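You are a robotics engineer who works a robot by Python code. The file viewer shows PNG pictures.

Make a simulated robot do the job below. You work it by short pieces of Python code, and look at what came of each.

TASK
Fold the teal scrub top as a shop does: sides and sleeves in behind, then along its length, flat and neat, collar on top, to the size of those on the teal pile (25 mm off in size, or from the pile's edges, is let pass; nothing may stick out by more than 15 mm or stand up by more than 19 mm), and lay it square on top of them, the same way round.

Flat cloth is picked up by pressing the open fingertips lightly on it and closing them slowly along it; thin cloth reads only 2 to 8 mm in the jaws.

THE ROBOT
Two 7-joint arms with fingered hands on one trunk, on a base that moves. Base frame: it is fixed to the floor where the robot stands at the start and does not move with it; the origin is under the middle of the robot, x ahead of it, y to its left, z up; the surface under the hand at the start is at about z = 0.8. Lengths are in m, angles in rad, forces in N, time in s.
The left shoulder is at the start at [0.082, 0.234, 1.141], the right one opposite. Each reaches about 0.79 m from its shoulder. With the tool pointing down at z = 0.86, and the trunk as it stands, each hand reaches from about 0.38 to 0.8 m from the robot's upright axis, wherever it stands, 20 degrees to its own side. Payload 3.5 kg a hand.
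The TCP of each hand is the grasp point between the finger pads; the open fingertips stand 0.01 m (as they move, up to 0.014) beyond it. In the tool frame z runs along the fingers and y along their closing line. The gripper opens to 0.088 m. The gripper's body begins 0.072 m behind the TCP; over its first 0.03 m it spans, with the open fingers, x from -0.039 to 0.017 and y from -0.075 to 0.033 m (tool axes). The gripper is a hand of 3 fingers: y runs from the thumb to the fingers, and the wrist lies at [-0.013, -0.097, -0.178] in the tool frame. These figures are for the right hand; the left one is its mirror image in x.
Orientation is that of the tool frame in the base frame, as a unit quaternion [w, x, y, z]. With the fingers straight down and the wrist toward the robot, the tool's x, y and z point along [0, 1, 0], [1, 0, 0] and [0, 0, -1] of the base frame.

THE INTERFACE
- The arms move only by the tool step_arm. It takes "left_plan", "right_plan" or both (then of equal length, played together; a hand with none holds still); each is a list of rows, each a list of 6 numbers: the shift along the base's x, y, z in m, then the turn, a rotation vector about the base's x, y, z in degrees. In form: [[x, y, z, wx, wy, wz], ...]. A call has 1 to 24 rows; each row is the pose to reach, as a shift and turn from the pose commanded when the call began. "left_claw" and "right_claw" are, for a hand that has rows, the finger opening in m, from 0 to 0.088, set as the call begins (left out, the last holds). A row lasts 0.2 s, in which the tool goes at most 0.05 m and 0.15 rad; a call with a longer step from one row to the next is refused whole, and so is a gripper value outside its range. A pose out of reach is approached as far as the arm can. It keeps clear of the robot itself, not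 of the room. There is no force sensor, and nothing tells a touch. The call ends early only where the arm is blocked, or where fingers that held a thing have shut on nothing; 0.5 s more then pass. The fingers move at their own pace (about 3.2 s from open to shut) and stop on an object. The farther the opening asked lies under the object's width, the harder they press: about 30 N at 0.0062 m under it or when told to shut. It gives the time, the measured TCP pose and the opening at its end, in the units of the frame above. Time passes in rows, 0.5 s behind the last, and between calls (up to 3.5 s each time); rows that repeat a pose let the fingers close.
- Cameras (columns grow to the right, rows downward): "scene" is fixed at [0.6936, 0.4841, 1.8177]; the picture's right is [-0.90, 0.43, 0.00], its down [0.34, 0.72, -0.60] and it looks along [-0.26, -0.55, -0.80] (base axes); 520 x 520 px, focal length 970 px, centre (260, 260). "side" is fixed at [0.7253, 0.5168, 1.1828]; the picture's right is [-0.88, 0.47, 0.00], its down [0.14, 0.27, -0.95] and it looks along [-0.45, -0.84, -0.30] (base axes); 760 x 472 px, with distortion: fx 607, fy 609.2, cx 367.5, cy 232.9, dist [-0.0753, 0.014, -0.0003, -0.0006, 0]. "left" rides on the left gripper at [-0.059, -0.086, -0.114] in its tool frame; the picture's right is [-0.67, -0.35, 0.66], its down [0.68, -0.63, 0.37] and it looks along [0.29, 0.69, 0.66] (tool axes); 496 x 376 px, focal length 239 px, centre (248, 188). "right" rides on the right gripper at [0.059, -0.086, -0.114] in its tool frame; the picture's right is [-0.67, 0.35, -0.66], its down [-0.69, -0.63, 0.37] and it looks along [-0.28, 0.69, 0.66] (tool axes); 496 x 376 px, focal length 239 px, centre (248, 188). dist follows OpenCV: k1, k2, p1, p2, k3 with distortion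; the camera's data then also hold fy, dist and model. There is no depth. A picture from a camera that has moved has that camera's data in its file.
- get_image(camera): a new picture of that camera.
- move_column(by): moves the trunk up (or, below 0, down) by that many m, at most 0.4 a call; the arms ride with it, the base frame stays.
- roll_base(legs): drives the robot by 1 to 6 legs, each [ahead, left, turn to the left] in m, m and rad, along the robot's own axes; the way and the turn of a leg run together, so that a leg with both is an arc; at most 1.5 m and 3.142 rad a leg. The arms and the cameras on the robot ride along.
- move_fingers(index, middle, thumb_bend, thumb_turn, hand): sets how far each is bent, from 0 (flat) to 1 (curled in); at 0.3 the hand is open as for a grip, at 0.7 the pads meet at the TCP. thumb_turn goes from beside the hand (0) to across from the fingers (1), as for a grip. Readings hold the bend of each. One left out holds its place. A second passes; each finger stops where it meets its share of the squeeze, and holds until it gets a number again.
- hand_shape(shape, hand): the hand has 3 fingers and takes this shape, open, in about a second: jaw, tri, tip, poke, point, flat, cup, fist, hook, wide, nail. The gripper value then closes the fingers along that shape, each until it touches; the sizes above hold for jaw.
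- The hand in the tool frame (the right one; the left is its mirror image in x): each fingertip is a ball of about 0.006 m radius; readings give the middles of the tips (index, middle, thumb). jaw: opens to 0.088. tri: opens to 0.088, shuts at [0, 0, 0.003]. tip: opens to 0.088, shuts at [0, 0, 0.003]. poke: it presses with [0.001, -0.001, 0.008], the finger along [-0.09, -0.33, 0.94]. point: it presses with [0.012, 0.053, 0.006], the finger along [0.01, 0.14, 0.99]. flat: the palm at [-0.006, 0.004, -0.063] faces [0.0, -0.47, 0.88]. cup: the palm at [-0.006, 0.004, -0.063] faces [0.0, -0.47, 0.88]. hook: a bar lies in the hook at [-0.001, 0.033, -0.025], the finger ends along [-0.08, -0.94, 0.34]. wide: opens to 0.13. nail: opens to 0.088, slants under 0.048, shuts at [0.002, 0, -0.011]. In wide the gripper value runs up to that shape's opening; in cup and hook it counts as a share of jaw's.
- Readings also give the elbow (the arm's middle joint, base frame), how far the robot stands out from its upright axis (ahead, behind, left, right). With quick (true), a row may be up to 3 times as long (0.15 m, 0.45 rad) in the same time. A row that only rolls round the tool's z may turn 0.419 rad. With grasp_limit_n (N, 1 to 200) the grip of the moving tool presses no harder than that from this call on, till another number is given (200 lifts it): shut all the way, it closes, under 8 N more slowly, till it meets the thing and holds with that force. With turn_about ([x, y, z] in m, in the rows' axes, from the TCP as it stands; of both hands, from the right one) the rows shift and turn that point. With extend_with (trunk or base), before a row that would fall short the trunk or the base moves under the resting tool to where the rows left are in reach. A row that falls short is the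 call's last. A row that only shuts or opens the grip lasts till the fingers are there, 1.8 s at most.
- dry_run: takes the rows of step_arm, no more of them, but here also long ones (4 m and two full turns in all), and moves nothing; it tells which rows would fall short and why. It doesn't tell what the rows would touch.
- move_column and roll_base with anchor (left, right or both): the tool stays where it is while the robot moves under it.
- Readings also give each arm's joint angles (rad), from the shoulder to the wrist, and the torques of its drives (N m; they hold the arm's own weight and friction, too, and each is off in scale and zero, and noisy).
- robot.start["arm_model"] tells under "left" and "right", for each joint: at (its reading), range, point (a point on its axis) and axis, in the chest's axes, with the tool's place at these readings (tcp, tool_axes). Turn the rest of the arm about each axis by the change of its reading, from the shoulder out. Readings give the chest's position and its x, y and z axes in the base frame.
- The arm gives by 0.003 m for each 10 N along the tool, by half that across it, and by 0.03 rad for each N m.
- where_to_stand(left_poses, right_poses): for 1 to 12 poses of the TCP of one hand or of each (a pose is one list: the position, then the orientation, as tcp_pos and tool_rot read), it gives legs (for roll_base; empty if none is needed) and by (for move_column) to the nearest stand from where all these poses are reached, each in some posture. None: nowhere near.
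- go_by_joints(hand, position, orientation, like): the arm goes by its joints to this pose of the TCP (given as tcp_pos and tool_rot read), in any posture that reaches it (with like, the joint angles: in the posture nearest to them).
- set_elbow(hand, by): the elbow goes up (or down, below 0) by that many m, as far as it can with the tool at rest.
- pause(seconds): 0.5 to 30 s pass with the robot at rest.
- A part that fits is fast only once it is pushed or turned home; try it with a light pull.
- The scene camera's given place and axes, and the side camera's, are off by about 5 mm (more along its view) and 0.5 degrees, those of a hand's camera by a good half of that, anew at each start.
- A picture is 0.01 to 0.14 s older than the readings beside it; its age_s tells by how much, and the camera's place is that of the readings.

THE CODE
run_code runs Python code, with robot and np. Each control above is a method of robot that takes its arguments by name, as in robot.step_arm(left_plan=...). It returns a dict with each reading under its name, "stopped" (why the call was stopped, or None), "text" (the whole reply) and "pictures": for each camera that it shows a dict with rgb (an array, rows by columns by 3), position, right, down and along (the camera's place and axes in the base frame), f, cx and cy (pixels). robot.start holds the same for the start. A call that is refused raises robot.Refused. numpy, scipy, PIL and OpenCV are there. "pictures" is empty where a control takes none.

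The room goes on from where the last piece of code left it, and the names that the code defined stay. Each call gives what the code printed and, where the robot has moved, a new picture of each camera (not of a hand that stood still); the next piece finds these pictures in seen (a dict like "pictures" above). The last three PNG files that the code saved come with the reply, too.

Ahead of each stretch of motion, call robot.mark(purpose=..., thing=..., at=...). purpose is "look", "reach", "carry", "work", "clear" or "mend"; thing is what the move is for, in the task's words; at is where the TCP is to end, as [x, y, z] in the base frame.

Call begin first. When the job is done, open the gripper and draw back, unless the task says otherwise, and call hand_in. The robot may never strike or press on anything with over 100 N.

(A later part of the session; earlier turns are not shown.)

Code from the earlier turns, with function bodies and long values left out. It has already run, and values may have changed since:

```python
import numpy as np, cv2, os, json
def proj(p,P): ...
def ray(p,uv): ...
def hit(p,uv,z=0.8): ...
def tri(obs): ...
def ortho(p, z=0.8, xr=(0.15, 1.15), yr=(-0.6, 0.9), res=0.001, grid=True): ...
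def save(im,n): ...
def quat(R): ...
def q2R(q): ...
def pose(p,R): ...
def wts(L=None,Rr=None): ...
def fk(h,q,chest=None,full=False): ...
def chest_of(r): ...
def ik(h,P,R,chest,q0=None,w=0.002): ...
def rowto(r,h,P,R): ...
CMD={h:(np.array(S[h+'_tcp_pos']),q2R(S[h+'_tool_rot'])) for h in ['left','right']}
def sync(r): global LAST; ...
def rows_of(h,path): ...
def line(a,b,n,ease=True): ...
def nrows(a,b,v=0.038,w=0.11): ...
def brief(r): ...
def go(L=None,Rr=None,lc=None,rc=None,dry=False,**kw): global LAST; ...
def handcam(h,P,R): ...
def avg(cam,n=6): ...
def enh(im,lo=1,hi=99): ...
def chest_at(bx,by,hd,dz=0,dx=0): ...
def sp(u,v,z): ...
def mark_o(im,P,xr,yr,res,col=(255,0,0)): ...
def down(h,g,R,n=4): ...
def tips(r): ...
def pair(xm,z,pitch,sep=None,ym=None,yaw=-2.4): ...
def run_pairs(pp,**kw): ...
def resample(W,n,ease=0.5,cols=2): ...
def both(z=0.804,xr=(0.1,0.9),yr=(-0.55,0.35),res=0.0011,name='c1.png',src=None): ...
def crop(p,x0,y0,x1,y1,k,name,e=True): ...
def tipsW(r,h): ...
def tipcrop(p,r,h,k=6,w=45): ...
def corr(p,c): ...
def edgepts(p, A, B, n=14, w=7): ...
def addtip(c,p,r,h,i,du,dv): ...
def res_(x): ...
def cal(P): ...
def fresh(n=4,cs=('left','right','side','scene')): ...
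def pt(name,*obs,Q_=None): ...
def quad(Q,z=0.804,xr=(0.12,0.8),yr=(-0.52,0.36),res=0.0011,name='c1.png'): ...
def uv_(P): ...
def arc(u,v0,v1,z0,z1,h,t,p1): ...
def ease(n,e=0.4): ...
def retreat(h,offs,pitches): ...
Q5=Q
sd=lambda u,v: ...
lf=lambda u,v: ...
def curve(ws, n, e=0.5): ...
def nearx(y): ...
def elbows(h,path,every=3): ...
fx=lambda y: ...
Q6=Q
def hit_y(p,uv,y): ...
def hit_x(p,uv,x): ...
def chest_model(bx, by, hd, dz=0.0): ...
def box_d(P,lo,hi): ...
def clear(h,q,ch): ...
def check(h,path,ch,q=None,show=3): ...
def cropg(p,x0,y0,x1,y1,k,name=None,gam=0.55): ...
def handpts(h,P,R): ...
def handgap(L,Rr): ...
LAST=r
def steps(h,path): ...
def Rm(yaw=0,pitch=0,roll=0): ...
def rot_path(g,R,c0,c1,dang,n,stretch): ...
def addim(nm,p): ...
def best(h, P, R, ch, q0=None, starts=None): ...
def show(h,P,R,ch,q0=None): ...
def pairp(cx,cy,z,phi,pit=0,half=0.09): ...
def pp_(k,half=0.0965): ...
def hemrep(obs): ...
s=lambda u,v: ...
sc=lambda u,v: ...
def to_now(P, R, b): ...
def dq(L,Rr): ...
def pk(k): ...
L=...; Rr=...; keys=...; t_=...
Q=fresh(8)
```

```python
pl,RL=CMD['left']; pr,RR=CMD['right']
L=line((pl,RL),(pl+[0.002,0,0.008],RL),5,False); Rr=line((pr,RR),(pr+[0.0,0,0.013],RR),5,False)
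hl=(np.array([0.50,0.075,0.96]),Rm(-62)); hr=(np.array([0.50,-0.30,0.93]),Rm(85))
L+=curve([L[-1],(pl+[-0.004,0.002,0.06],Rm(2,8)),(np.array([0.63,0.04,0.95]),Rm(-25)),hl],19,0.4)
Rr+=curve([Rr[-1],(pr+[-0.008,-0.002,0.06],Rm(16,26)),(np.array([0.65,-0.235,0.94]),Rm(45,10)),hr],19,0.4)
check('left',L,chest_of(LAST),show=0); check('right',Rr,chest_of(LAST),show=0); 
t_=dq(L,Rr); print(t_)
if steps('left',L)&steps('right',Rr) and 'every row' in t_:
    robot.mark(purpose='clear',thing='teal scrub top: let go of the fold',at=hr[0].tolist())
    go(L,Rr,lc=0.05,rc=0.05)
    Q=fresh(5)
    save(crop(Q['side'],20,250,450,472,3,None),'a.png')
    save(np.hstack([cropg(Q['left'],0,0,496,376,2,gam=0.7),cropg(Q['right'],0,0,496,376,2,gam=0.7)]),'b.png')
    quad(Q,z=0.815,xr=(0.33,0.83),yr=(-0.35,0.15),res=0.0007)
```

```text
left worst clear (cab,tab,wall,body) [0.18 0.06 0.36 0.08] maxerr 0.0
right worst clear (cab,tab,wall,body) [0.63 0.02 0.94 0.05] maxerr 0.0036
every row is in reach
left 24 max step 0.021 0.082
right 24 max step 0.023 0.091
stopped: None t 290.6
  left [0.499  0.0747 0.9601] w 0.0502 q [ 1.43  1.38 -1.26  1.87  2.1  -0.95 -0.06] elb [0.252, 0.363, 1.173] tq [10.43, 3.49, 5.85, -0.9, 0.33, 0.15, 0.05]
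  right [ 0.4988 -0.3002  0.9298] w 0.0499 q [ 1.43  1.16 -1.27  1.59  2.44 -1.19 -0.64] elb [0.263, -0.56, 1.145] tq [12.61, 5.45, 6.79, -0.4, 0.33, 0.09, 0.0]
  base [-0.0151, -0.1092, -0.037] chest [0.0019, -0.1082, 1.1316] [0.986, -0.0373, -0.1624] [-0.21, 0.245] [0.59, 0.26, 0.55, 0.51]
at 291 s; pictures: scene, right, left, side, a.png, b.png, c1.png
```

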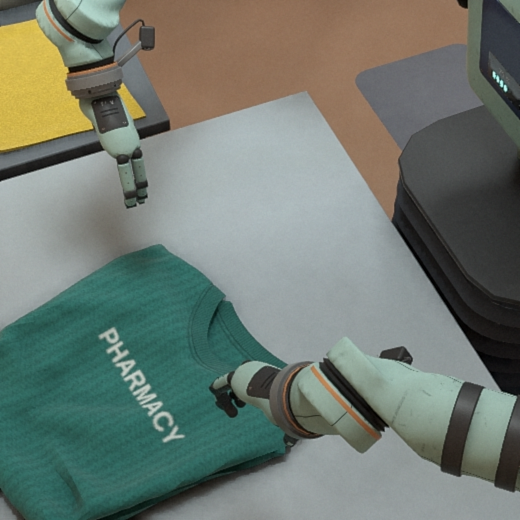

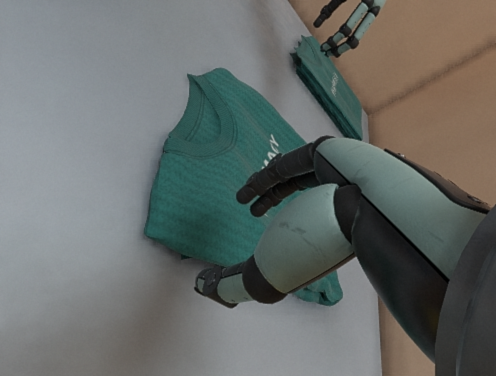

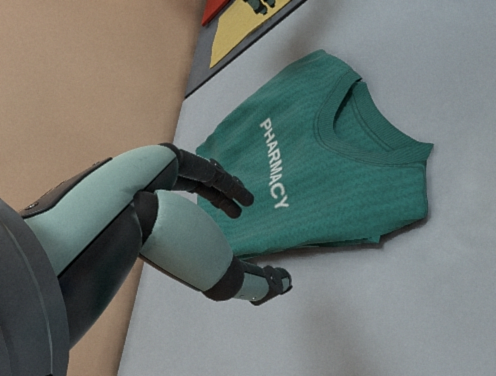

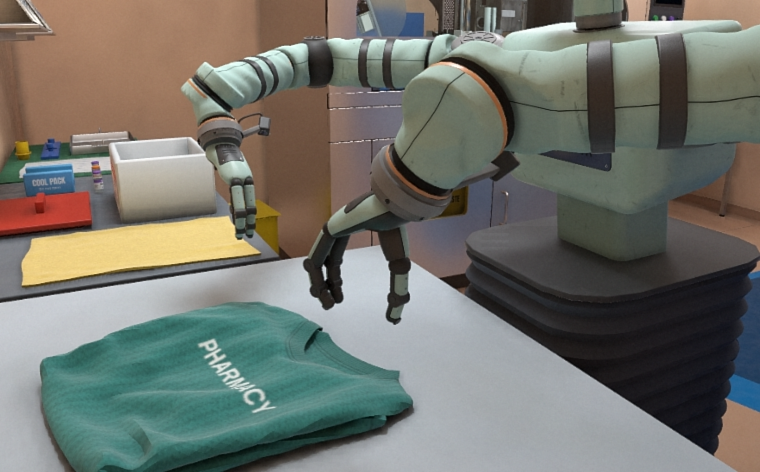

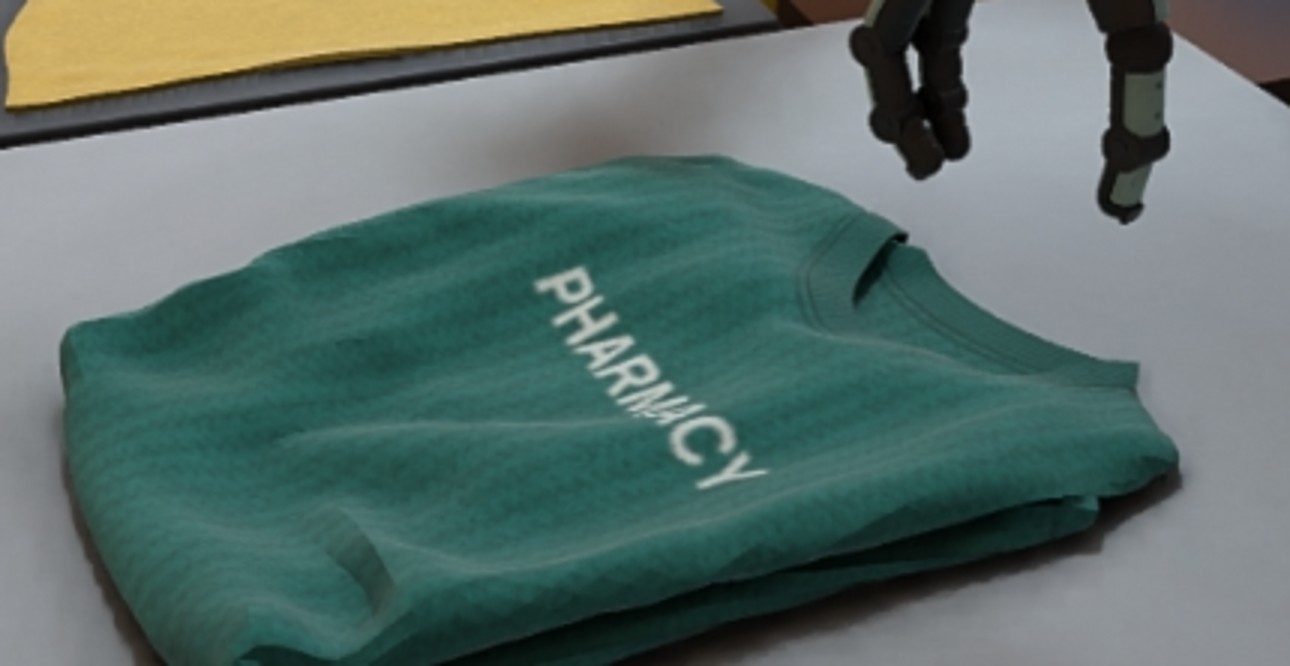

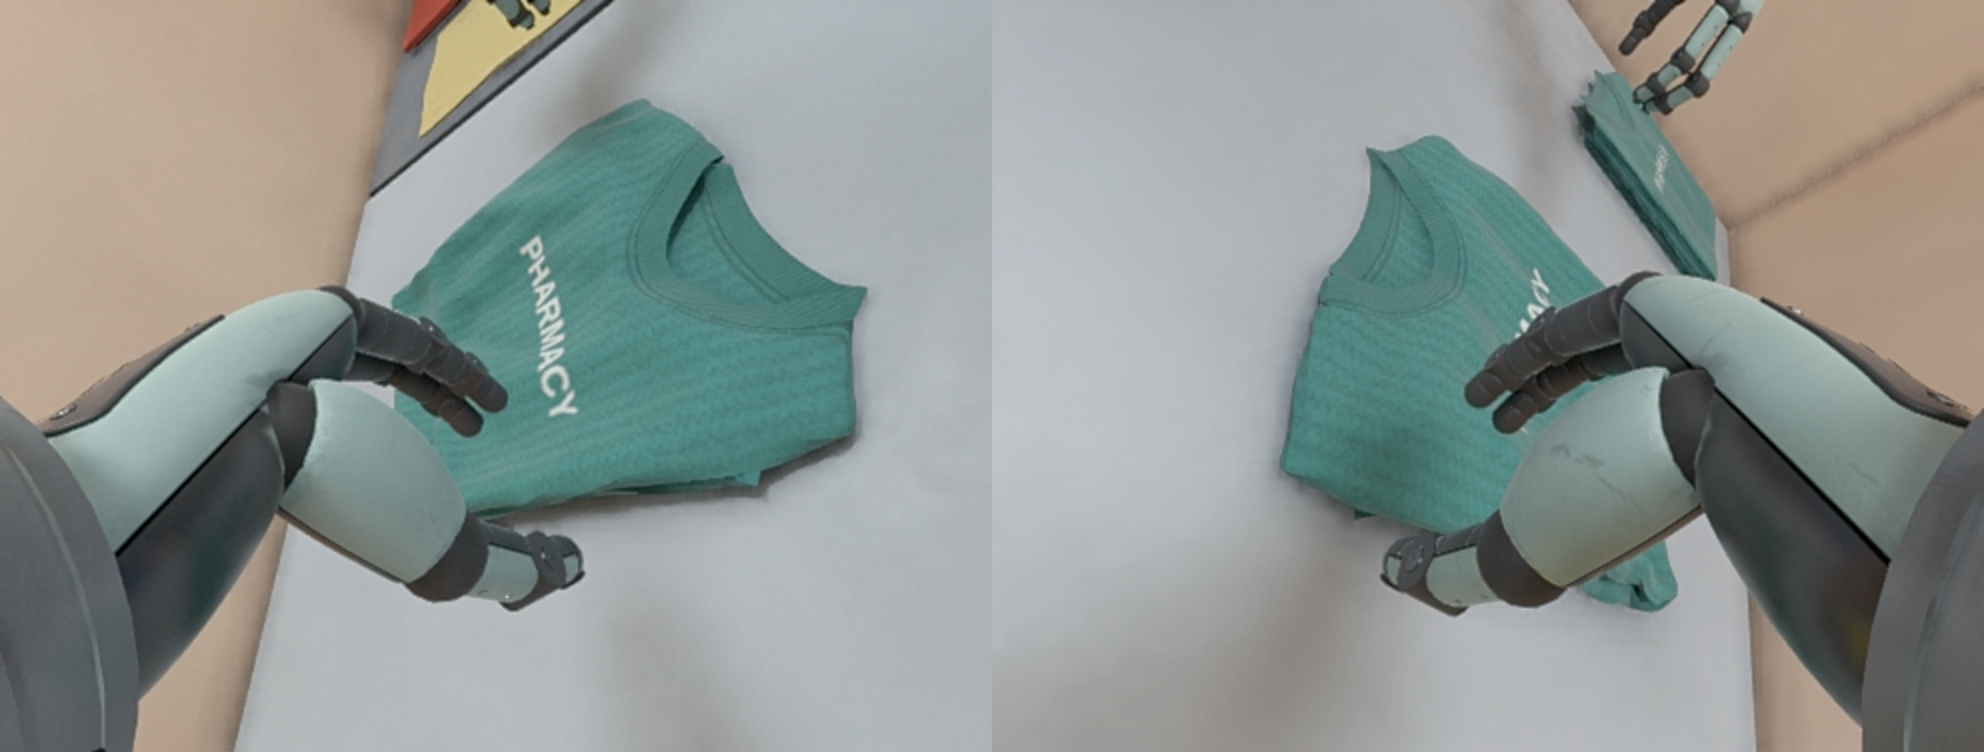

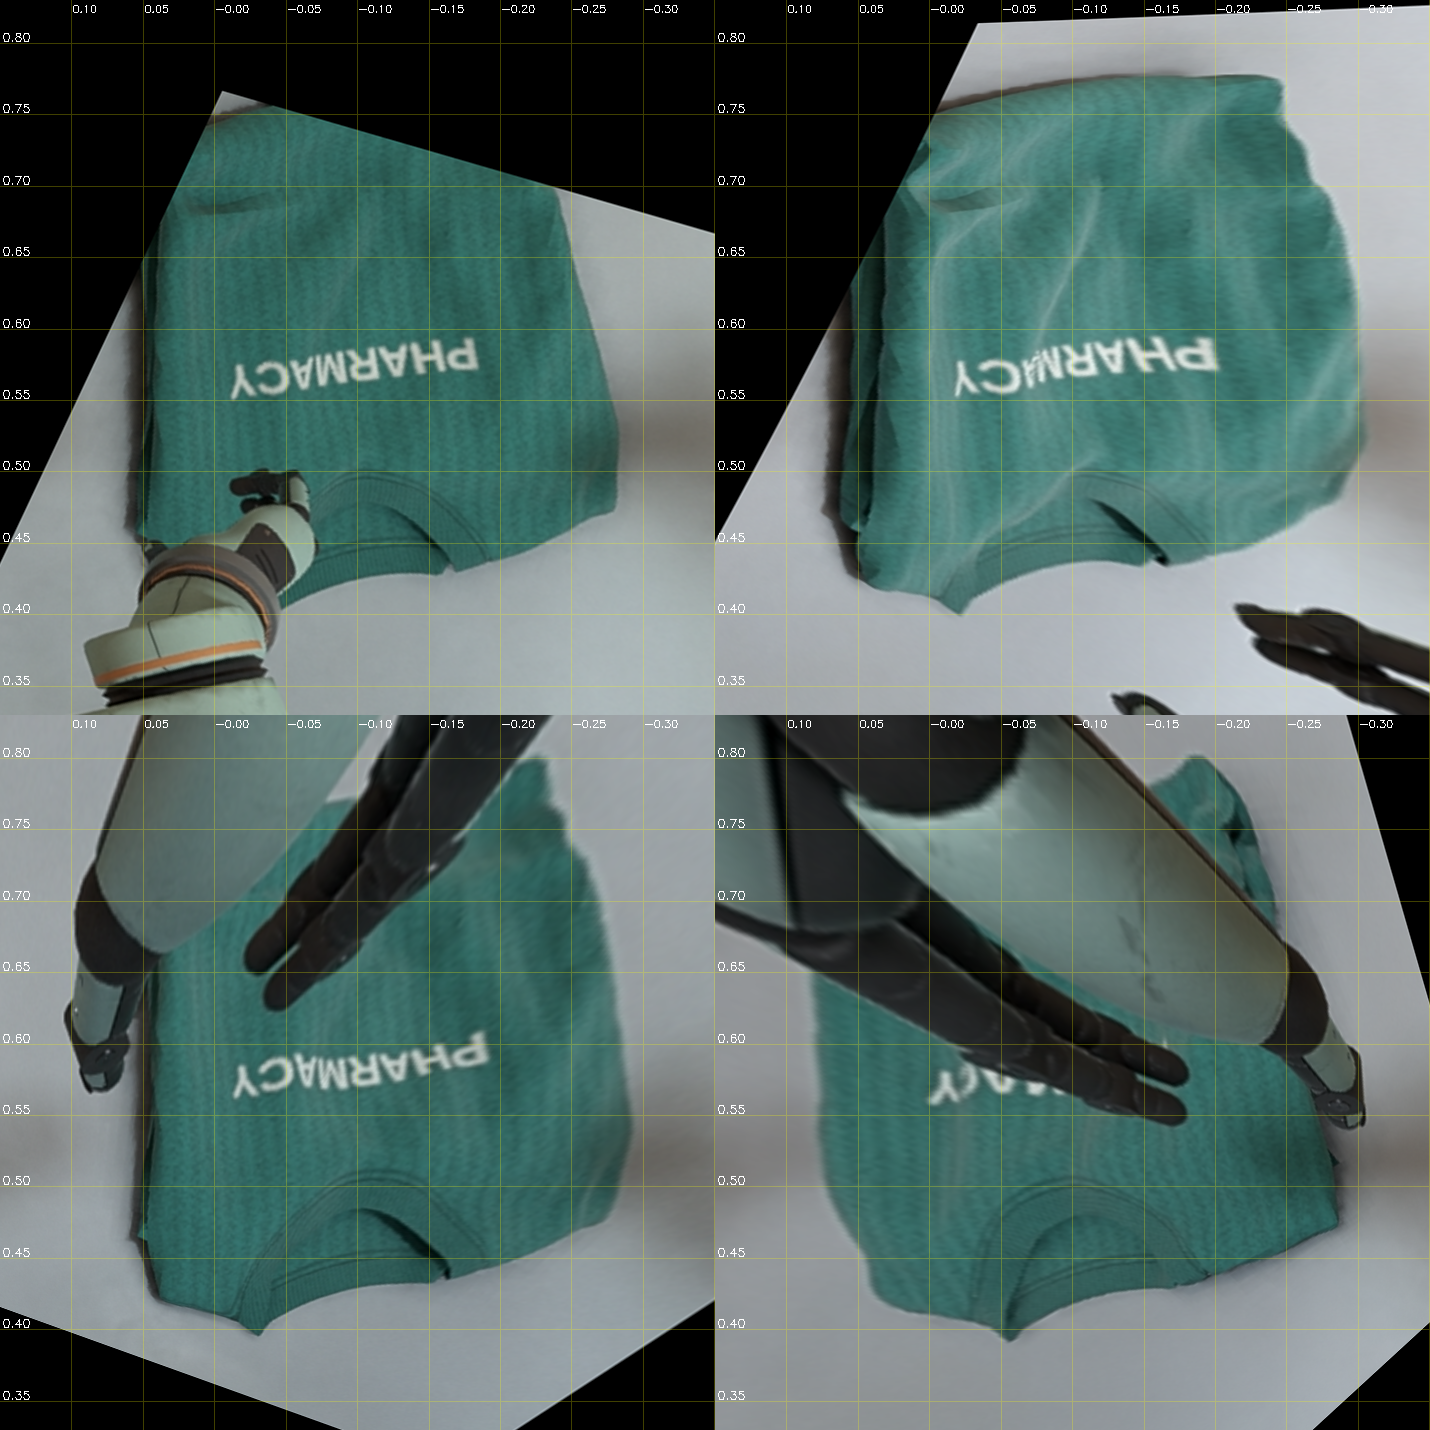

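```python
QF=Q
S0=cal({c:robot.start['pictures'][c] for c in ('left','right','side','scene')})
quad(S0,z=0.803,xr=(0.15,0.98),yr=(-0.5,0.4),res=0.0012,name='a.png')
a=ortho(Q5['scene'],0.805,(0.15,0.8),(-0.5,0.35),0.001);b=ortho(Q5['left'],0.805,(0.15,0.8),(-0.5,0.35),0.001);c=ortho(Q6['scene'],0.805,(0.15,0.8),(-0.5,0.35),0.001);d_=ortho(Q6['side'],0.805,(0.15,0.8),(-0.5,0.35),0.001)
save(np.vstack([np.hstack([a,b]),np.hstack([c,d_])]),'b.png')
cropg(Q['right'],130,120,360,320,6,'c.png',gam=0.6)
```

```text
at 291 s; pictures: a.png, b.png, c.png
```

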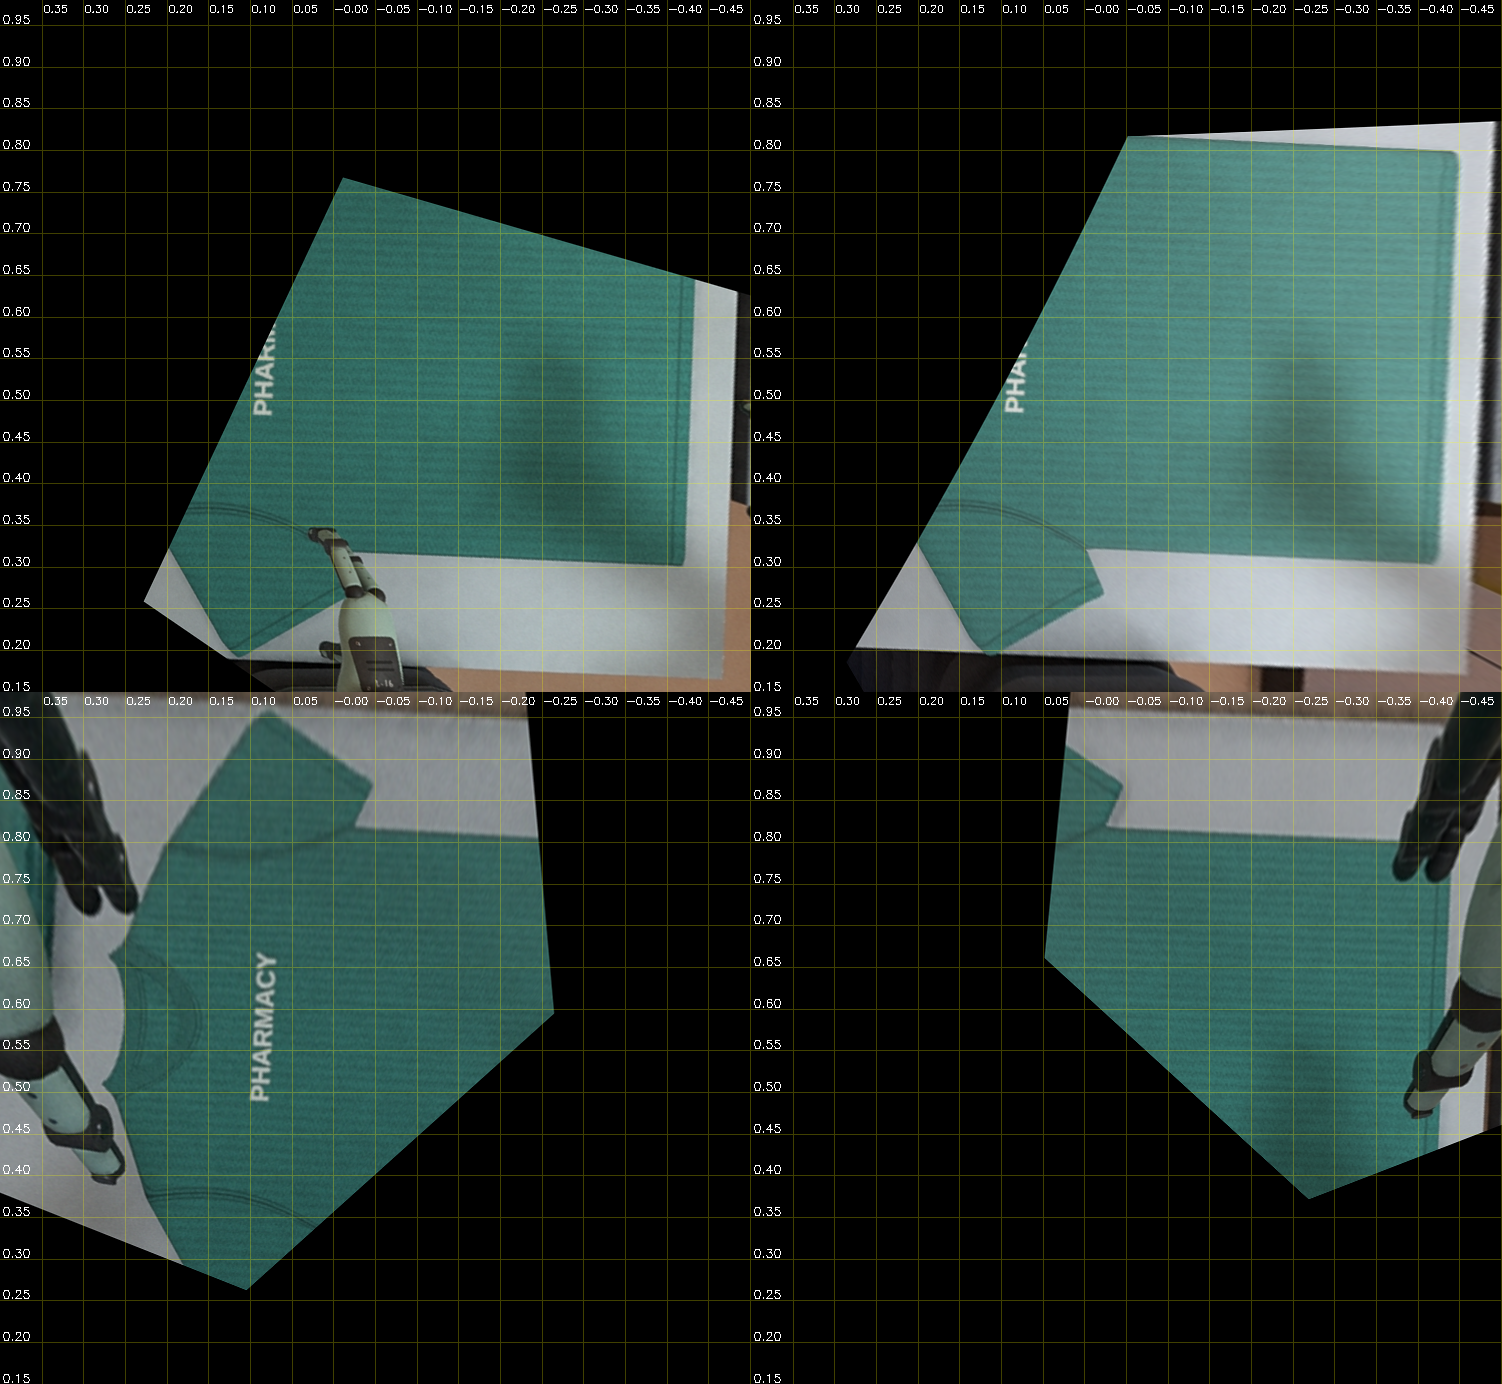

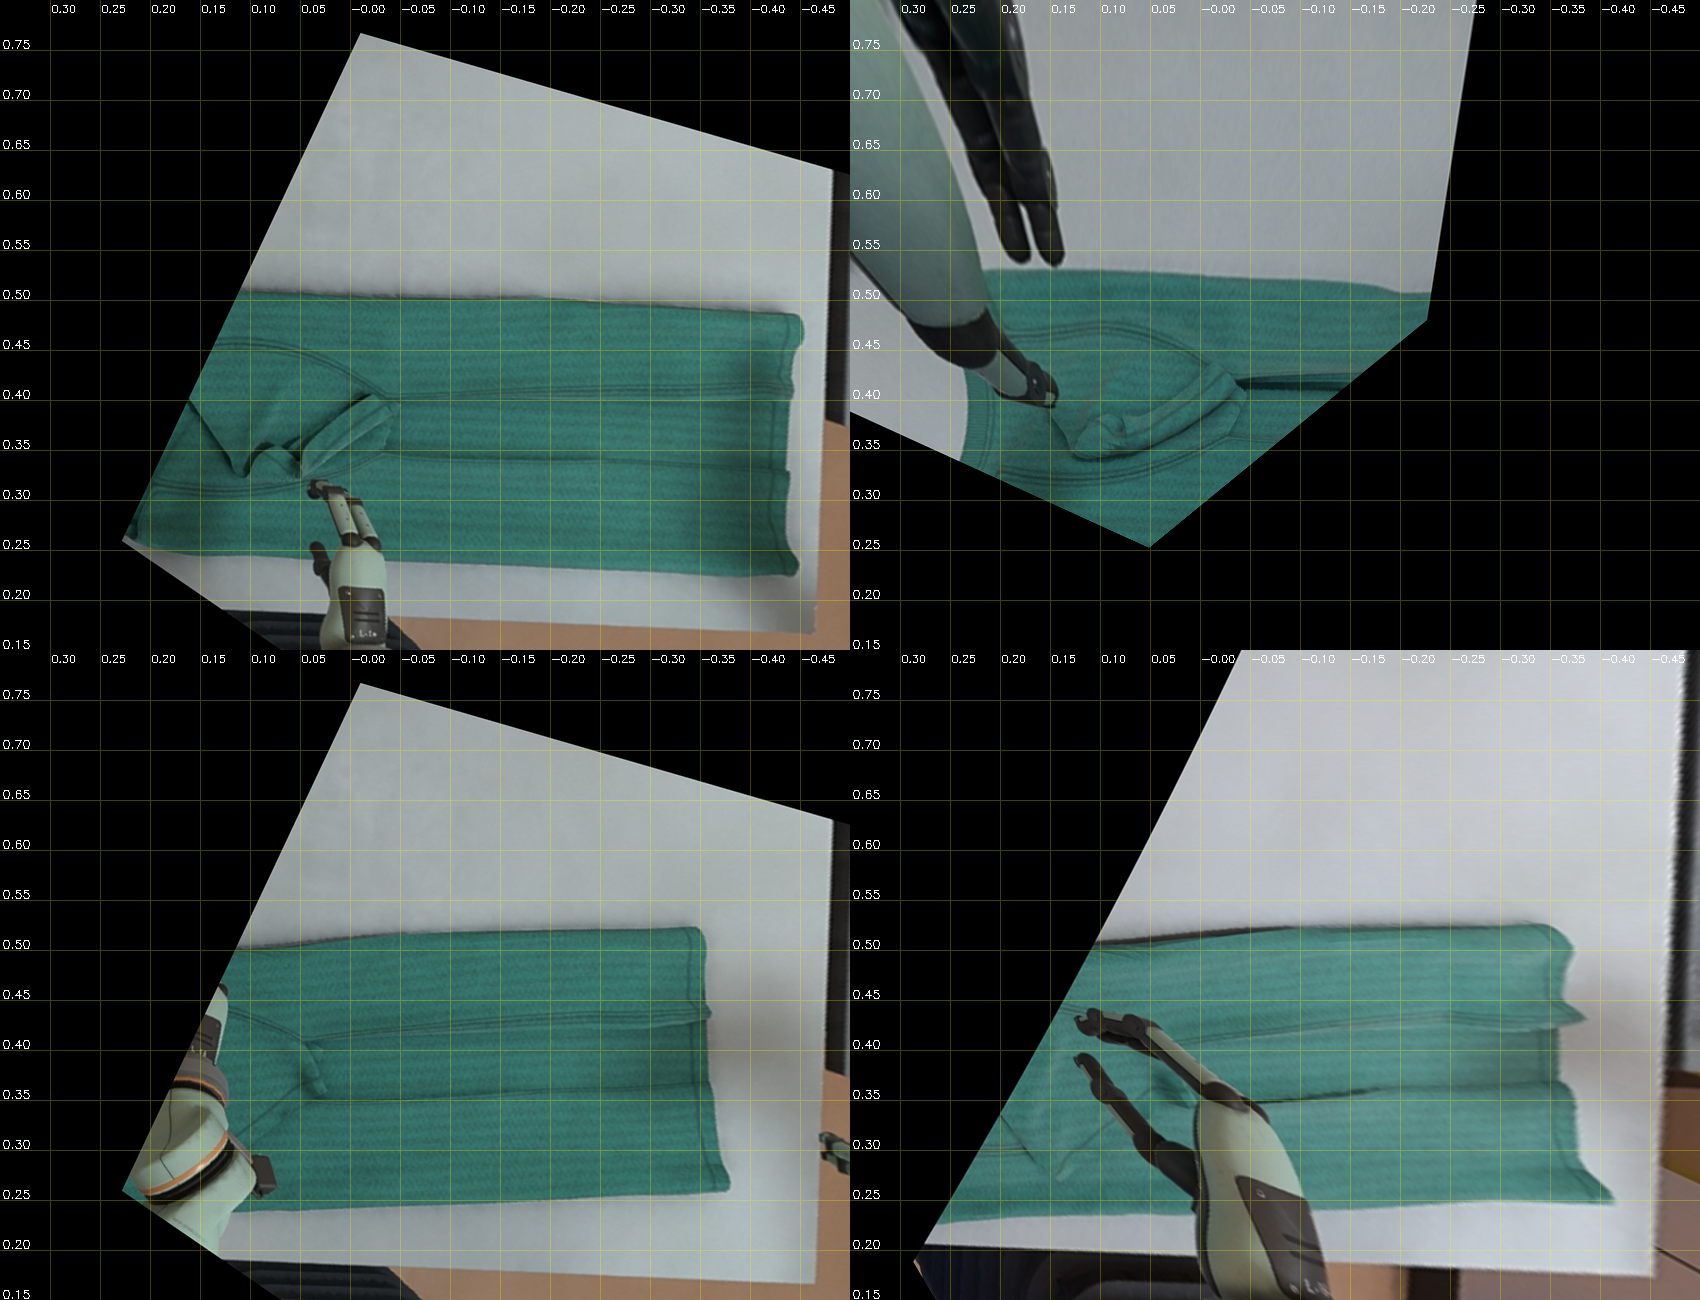

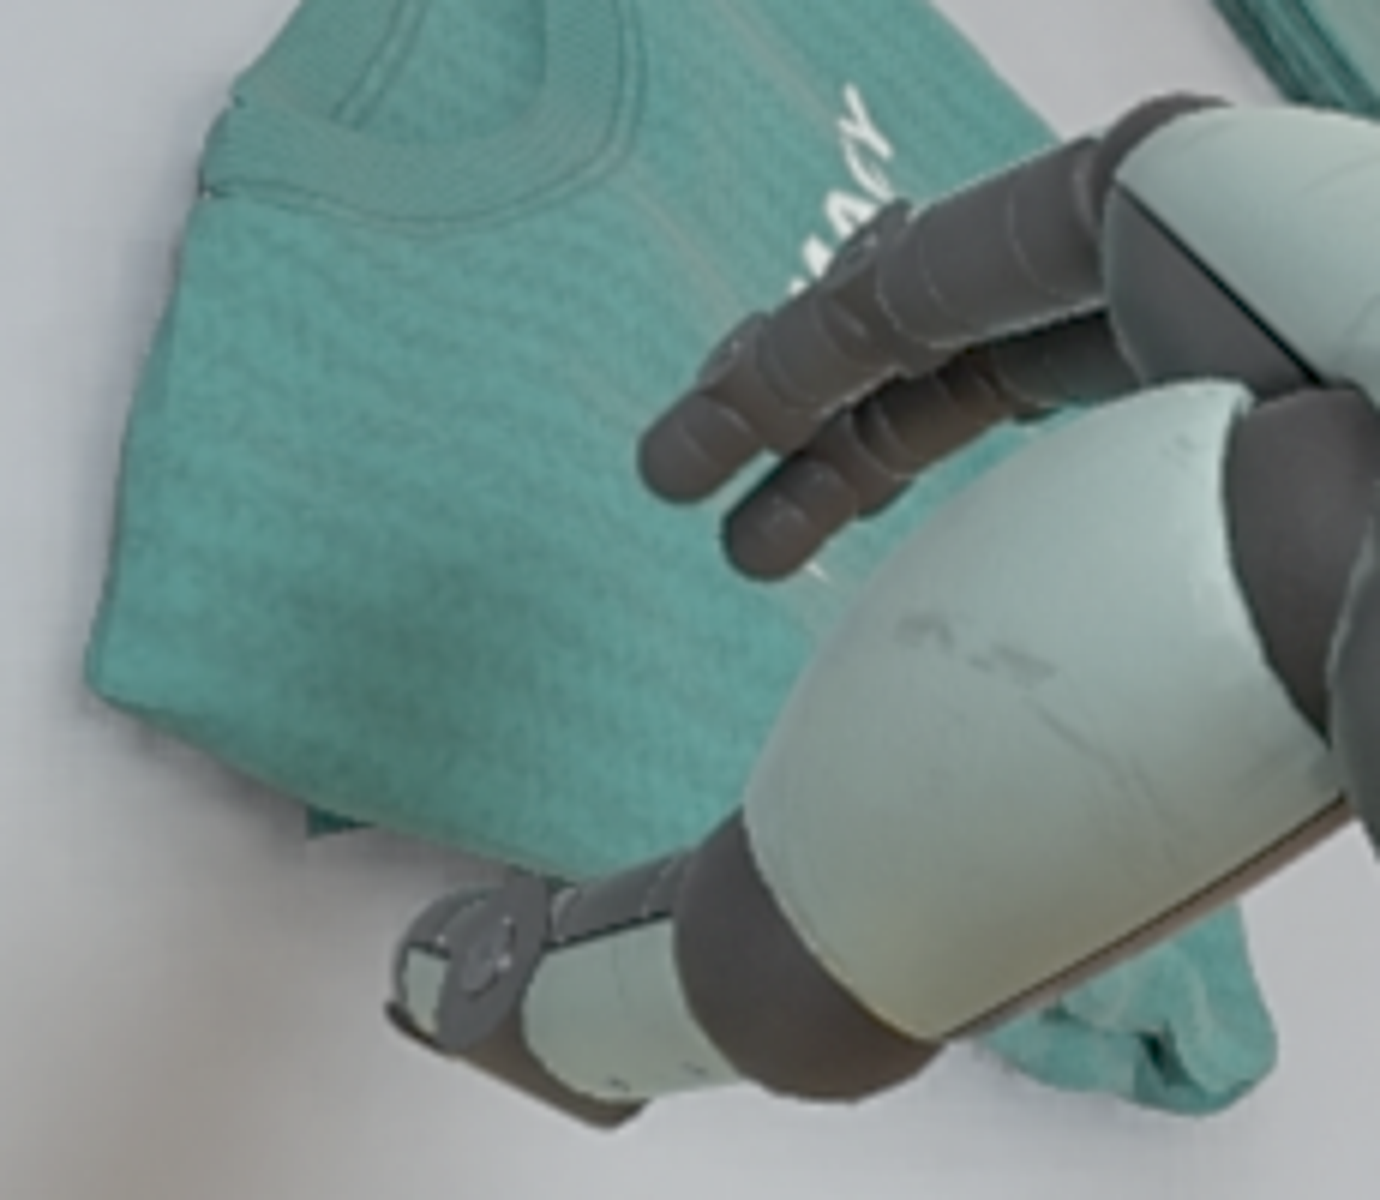

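```python
pl,RL=CMD['left']; pr,RR=CMD['right']
gl=np.array([0.635,-0.045,0.8150]); RL1=Rm(-80)
gr=np.array([0.525,-0.175,0.8150]); RR1=Rm(35)
L=curve([(pl,RL),(np.array([0.59,0.0,0.915]),Rm(-73)),(gl+[-0.003,0.003,0.05],RL1),(gl+[0,0,0.014],RL1)],10,0.4)+[(gl+[0,0,0.005],RL1),(gl,RL1)]
Rr=curve([(pr,RR),(np.array([0.515,-0.22,0.90]),Rm(52)),(gr+[0,-0.003,0.05],Rm(38)),(gr+[0,0,0.014],RR1)],10,0.4)+[(gr+[0,0,0.005],RR1),(gr,RR1)]
c0=np.array([0.589,-0.119,0]); c1=np.array([0.477,-0.115,0]); dang=82
L2=rot_path(gl,RL1,c0,c1,dang,18,0.0); R2=rot_path(gr,RR1,c0,c1,dang,18,0.0)
ch=chest_of(LAST); check('left',L+L2,ch,show=6); check('right',Rr+R2,ch,show=6); handgap(L+L2,Rr+R2)
ok=steps('left',L+L2)&steps('right',Rr+R2)
t_=dq(L[1::2]+L2,Rr[1::2]+R2); print(t_)
```

```text
left [0.51 0.06 0.96] err 0.0 0.0 elb [0.27 0.35 1.16] clr [0.18 0.21 0.37 0.15] q [ 1.4  1.3 -1.3  1.8  2.1 -1.  -0.1]
   left [ 0.62 -0.03  0.89] err 0.0 0.0 elb [0.36 0.2  1.09] clr [0.21 0.13 0.52 0.1 ] q [ 1.5  0.7 -1.2  0.9  2.3 -1.2 -0.6]
   left [ 0.63 -0.04  0.82] err 0.0 0.0 elb [0.36 0.16 1.06] clr [0.2  0.06 0.56 0.09] q [ 1.4  0.5 -1.2  0.7  2.3 -1.2 -0.8]
   left [ 0.55 -0.03  0.82] err 0.0 0.0 elb [0.33 0.26 1.09] clr [0.2  0.06 0.46 0.12] q [ 1.4  0.9 -1.5  1.5  1.5 -0.7  0.4]
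   left [ 0.46 -0.04  0.82] err 0.0 0.0 elb [0.32 0.28 1.05] clr [0.18 0.06 0.44 0.12] q [ 1.2  0.9 -1.3  2.   1.  -1.4  1.8]
   left [ 0.41 -0.06  0.82] err 0.0 0.0 elb [0.33 0.24 1.02] clr [0.19 0.06 0.48 0.11] q [ 1.2  0.7 -1.4  2.1  1.1 -2.   2.4]
left worst clear (cab,tab,wall,body) [0.18 0.06 0.37 0.08] maxerr 0.0
   right [ 0.5  -0.29  0.93] err 0.0 0.0 elb [ 0.27 -0.56  1.15] clr [0.64 0.18 1.06 0.14] q [ 1.4  1.1 -1.3  1.6  2.4 -1.1 -0.6]
   right [ 0.52 -0.2   0.89] err 0.0 0.0 elb [ 0.31 -0.5   1.14] clr [0.64 0.14 0.97 0.12] q [ 1.6  0.9 -1.5  1.7  1.5 -0.8  0.7]
   right [ 0.52 -0.18  0.82] err 0.0 0.0 elb [ 0.32 -0.48  1.09] clr [0.64 0.06 0.95 0.11] q [ 1.4  0.8 -1.5  1.7  1.2 -0.8  1. ]
   right [ 0.52 -0.2   0.82] err 0.0 0.0 elb [ 0.31 -0.49  1.09] clr [0.64 0.06 0.98 0.12] q [ 1.4  0.8 -1.4  1.5  1.8 -0.7 -0.1]
   right [ 0.52 -0.2   0.82] err 0.0 0.0 elb [ 0.32 -0.45  1.06] clr [0.64 0.06 0.98 0.1 ] q [ 1.3  0.7 -1.2  1.2  2.3 -1.3 -0.9]
   right [ 0.52 -0.19  0.82] err 0.0 0.0 elb [ 0.33 -0.41  1.05] clr [0.64 0.06 0.96 0.09] q [ 1.4  0.5 -1.2  0.9  2.5 -1.6 -1.1]
right worst clear (cab,tab,wall,body) [0.64 0.06 0.94 0.09] maxerr 0.0
hand gap [0.241 0.218 0.192 0.165 0.139 0.113 0.088 0.073 0.07  0.07  0.07  0.07
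 0.07  0.07  0.07  0.07  0.07  0.07  0.07  0.07  0.07  0.07  0.07  0.07
 0.07  0.07  0.07  0.07  0.07  0.07 ]
left 30 max step 0.03 0.099
right 30 max step 0.026 0.112
every row is in reach
at 291 s; pictures: scene, side
```

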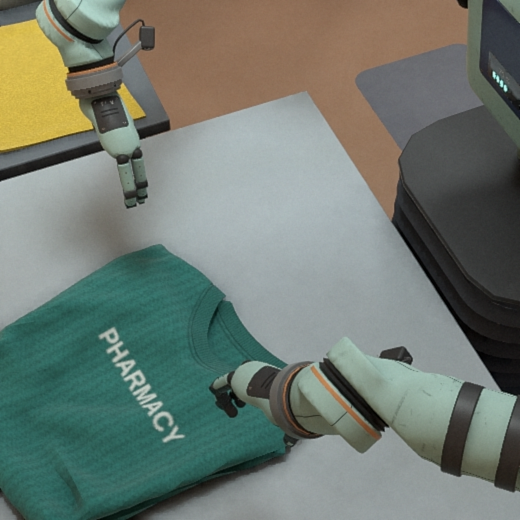

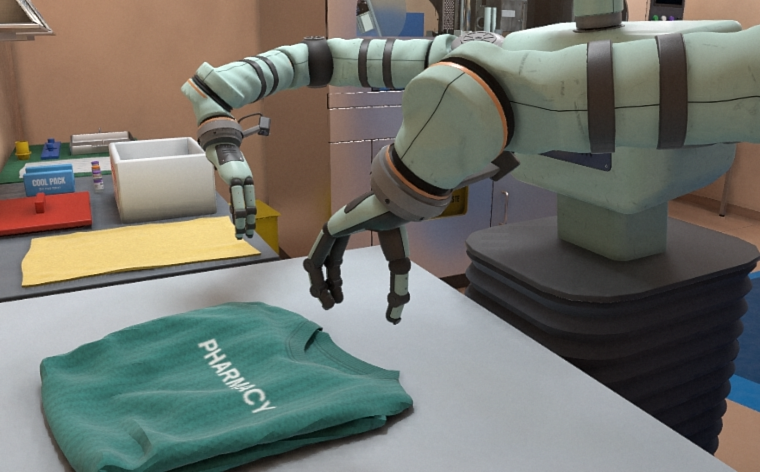

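```python
def zup(path,dz): return [(P+[0,0,dz],R) for P,R in path]
L=L[:-3]+zup(L[-3:],0.0012); Rr=Rr[:-3]+zup(Rr[-3:],0.0012); L2=zup(L2,0.0012); R2=zup(R2,0.0012)
robot.mark(purpose='mend',thing='teal scrub top: turn it lengthwise to open it and refold the sides',at=L2[-1][0].tolist())
r=go(L,Rr,lc=0.086,rc=0.086); tips(r)
if not r['stopped']:
    r=go(L2,R2); tips(r)
    Q=fresh(3)
    quad(Q,z=0.815,xr=(0.22,0.72),yr=(-0.38,0.15),res=0.0008)
```

```text
stopped: None t 294.1
  left [ 0.6352 -0.0455  0.8164] w 0.0849 q [ 1.4   0.43 -1.12  0.54  2.29 -1.26 -0.85] elb [0.359, 0.137, 1.058] tq [13.97, 3.23, 2.25, 0.83, 0.22, 0.05, 0.02]
  right [ 0.525  -0.1752  0.8164] w 0.0847 q [ 1.49  0.79 -1.6   1.67  1.12 -0.79  1.11] elb [0.323, -0.474, 1.109] tq [12.79, 4.2, 6.47, 0.21, -0.12, 0.04, -0.05]
  base [-0.0151, -0.1092, -0.037] chest [0.002, -0.1086, 1.1316] [0.986, -0.0373, -0.1625] [-0.21, 0.245] [0.7, 0.26, 0.32, 0.42]
left [[-0.0049, 0.0478, 0.0026], [0.0086, 0.0497, 0.0029], [-0.0003, -0.0502, 0.0018]] [0.31, 0.31, 0.3, 0.97] [ 0.24 -0.09 -0.13] [ 0.0002 -0.0005  0.0002]
right [[0.005, 0.0483, 0.0029], [-0.0093, 0.0478, 0.0027], [-0.0007, -0.0491, 0.0026]] [0.32, 0.32, 0.33, 0.97] [ 0.26 -0.    0.23] [ 0.     -0.0002  0.0002]
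stopped: None t 298.2
  left [ 0.4092 -0.059   0.8176] w 0.0761 q [ 1.32  0.73 -1.5   2.16  1.16 -1.92  2.49] elb [0.34, 0.23, 1.058] tq [9.27, 1.97, 4.59, 1.69, 0.05, -0.05, 0.01]
  right [ 0.5231 -0.186   0.816 ] w 0.0847 q [ 1.39  0.54 -1.28  0.95  2.54 -1.54 -1.12] elb [0.335, -0.412, 1.061] tq [14.25, 5.02, 5.0, 0.97, 0.2, 0.07, 0.01]
  base [-0.0151, -0.1092, -0.037] chest [0.0025, -0.1084, 1.1309] [0.9858, -0.0372, -0.1635] [-0.21, 0.245] [0.67, 0.26, 0.42, 0.36]
left [[-0.0053, 0.049, 0.0035], [0.0086, 0.0497, 0.0029], [-0.0008, -0.0435, 0.002]] [0.31, 0.31, 0.38, 0.97] [ 0.   -0.16 -0.06] [-0.0009  0.0001  0.0014]
right [[0.005, 0.0483, 0.0029], [-0.0091, 0.0492, 0.0031], [-0.0007, -0.0491, 0.0026]] [0.31, 0.31, 0.3, 0.97] [ 0.42  0.22 -0.07] [-0.0004  0.0002 -0.0002]
at 304 s; pictures: scene, right, left, side, c1.png
```

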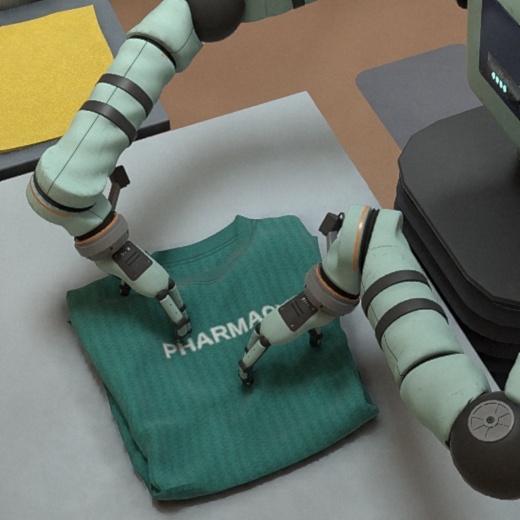

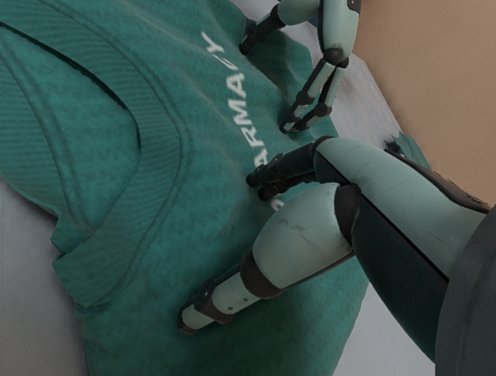

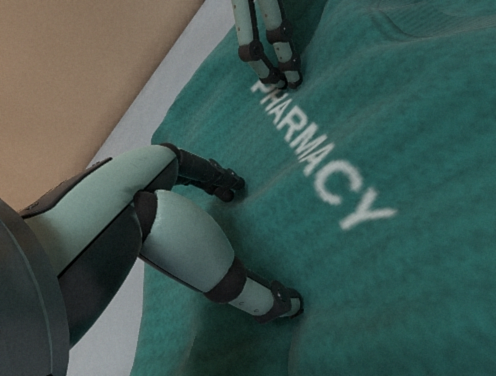

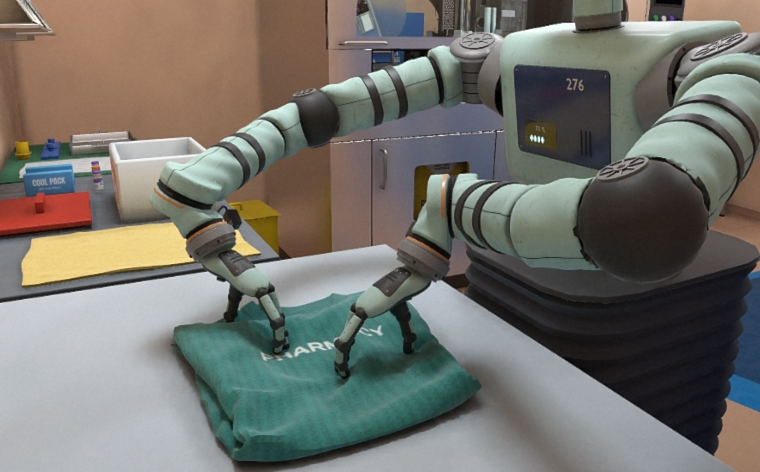

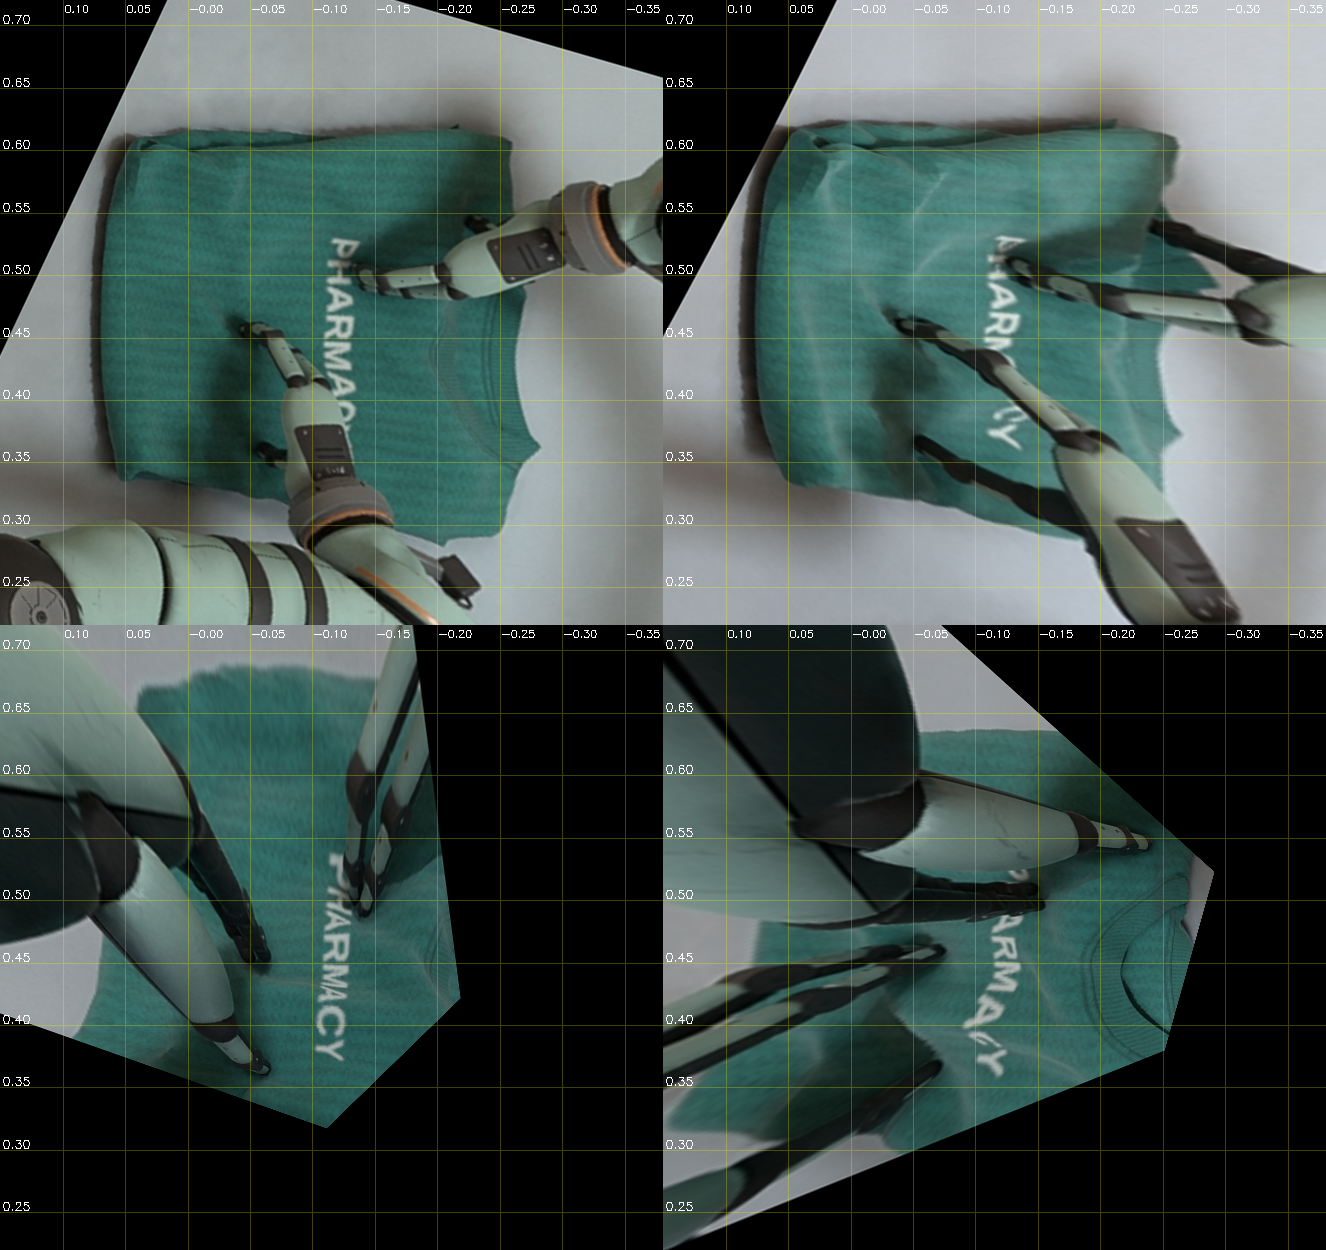

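```python
def legs_to(targets):
    x,y,h=LAST['robot x, y, heading'] if 'robot x, y, heading' in LAST else BASE
    out=[]
    for tx,ty in targets:
        d=np.array([tx-x,ty-y]); out.append([float(d@[np.cos(h),np.sin(h)]),float(d@[-np.sin(h),np.cos(h)]),0.0]); x,y=tx,ty
    return out
print([k for k in LAST if 'robot' in k or 'base' in k])
legs=legs_to([(-0.083,-0.19),(-0.100,-0.285)]); print(legs)
robot.mark(purpose='mend',thing='teal scrub top: slide it to the right to make room for opening it',at=(CMD['left'][0]+[-0.085,-0.176,0]).tolist())
r=robot.roll_base(legs=legs); sync(r); brief(r)
Q=fresh(4)
quad(Q,z=0.815,xr=(0.14,0.64),yr=(-0.53,0.0),res=0.0008)
```

```text
['robot x, y, heading']
[[-0.06486460983244846, -0.0832564255255066, 0.0], [-0.013474166778407954, -0.09556383641120547, 0.0]]
stopped: None t 310.0
  left [ 0.3236 -0.2337  0.8173] w 0.0761 q [ 1.32  0.73 -1.5   2.16  1.16 -1.92  2.49] elb [0.255, 0.056, 1.058] tq [9.96, 2.07, 4.46, 1.33, -0.04, -0.06, 0.02]
  right [ 0.438  -0.3609  0.8159] w 0.0847 q [ 1.39  0.54 -1.28  0.94  2.54 -1.54 -1.12] elb [0.25, -0.585, 1.062] tq [14.31, 4.54, 5.24, 0.61, 0.2, -0.05, -0.08]
  base [-0.1071, -0.2789, -0.041] chest [-0.0833, -0.2838, 1.131] [0.9859, -0.0368, -0.1632] [-0.209, 0.246] [0.67, 0.25, 0.41, 0.36]
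at 317 s; pictures: scene, right, left, side, c1.png
```

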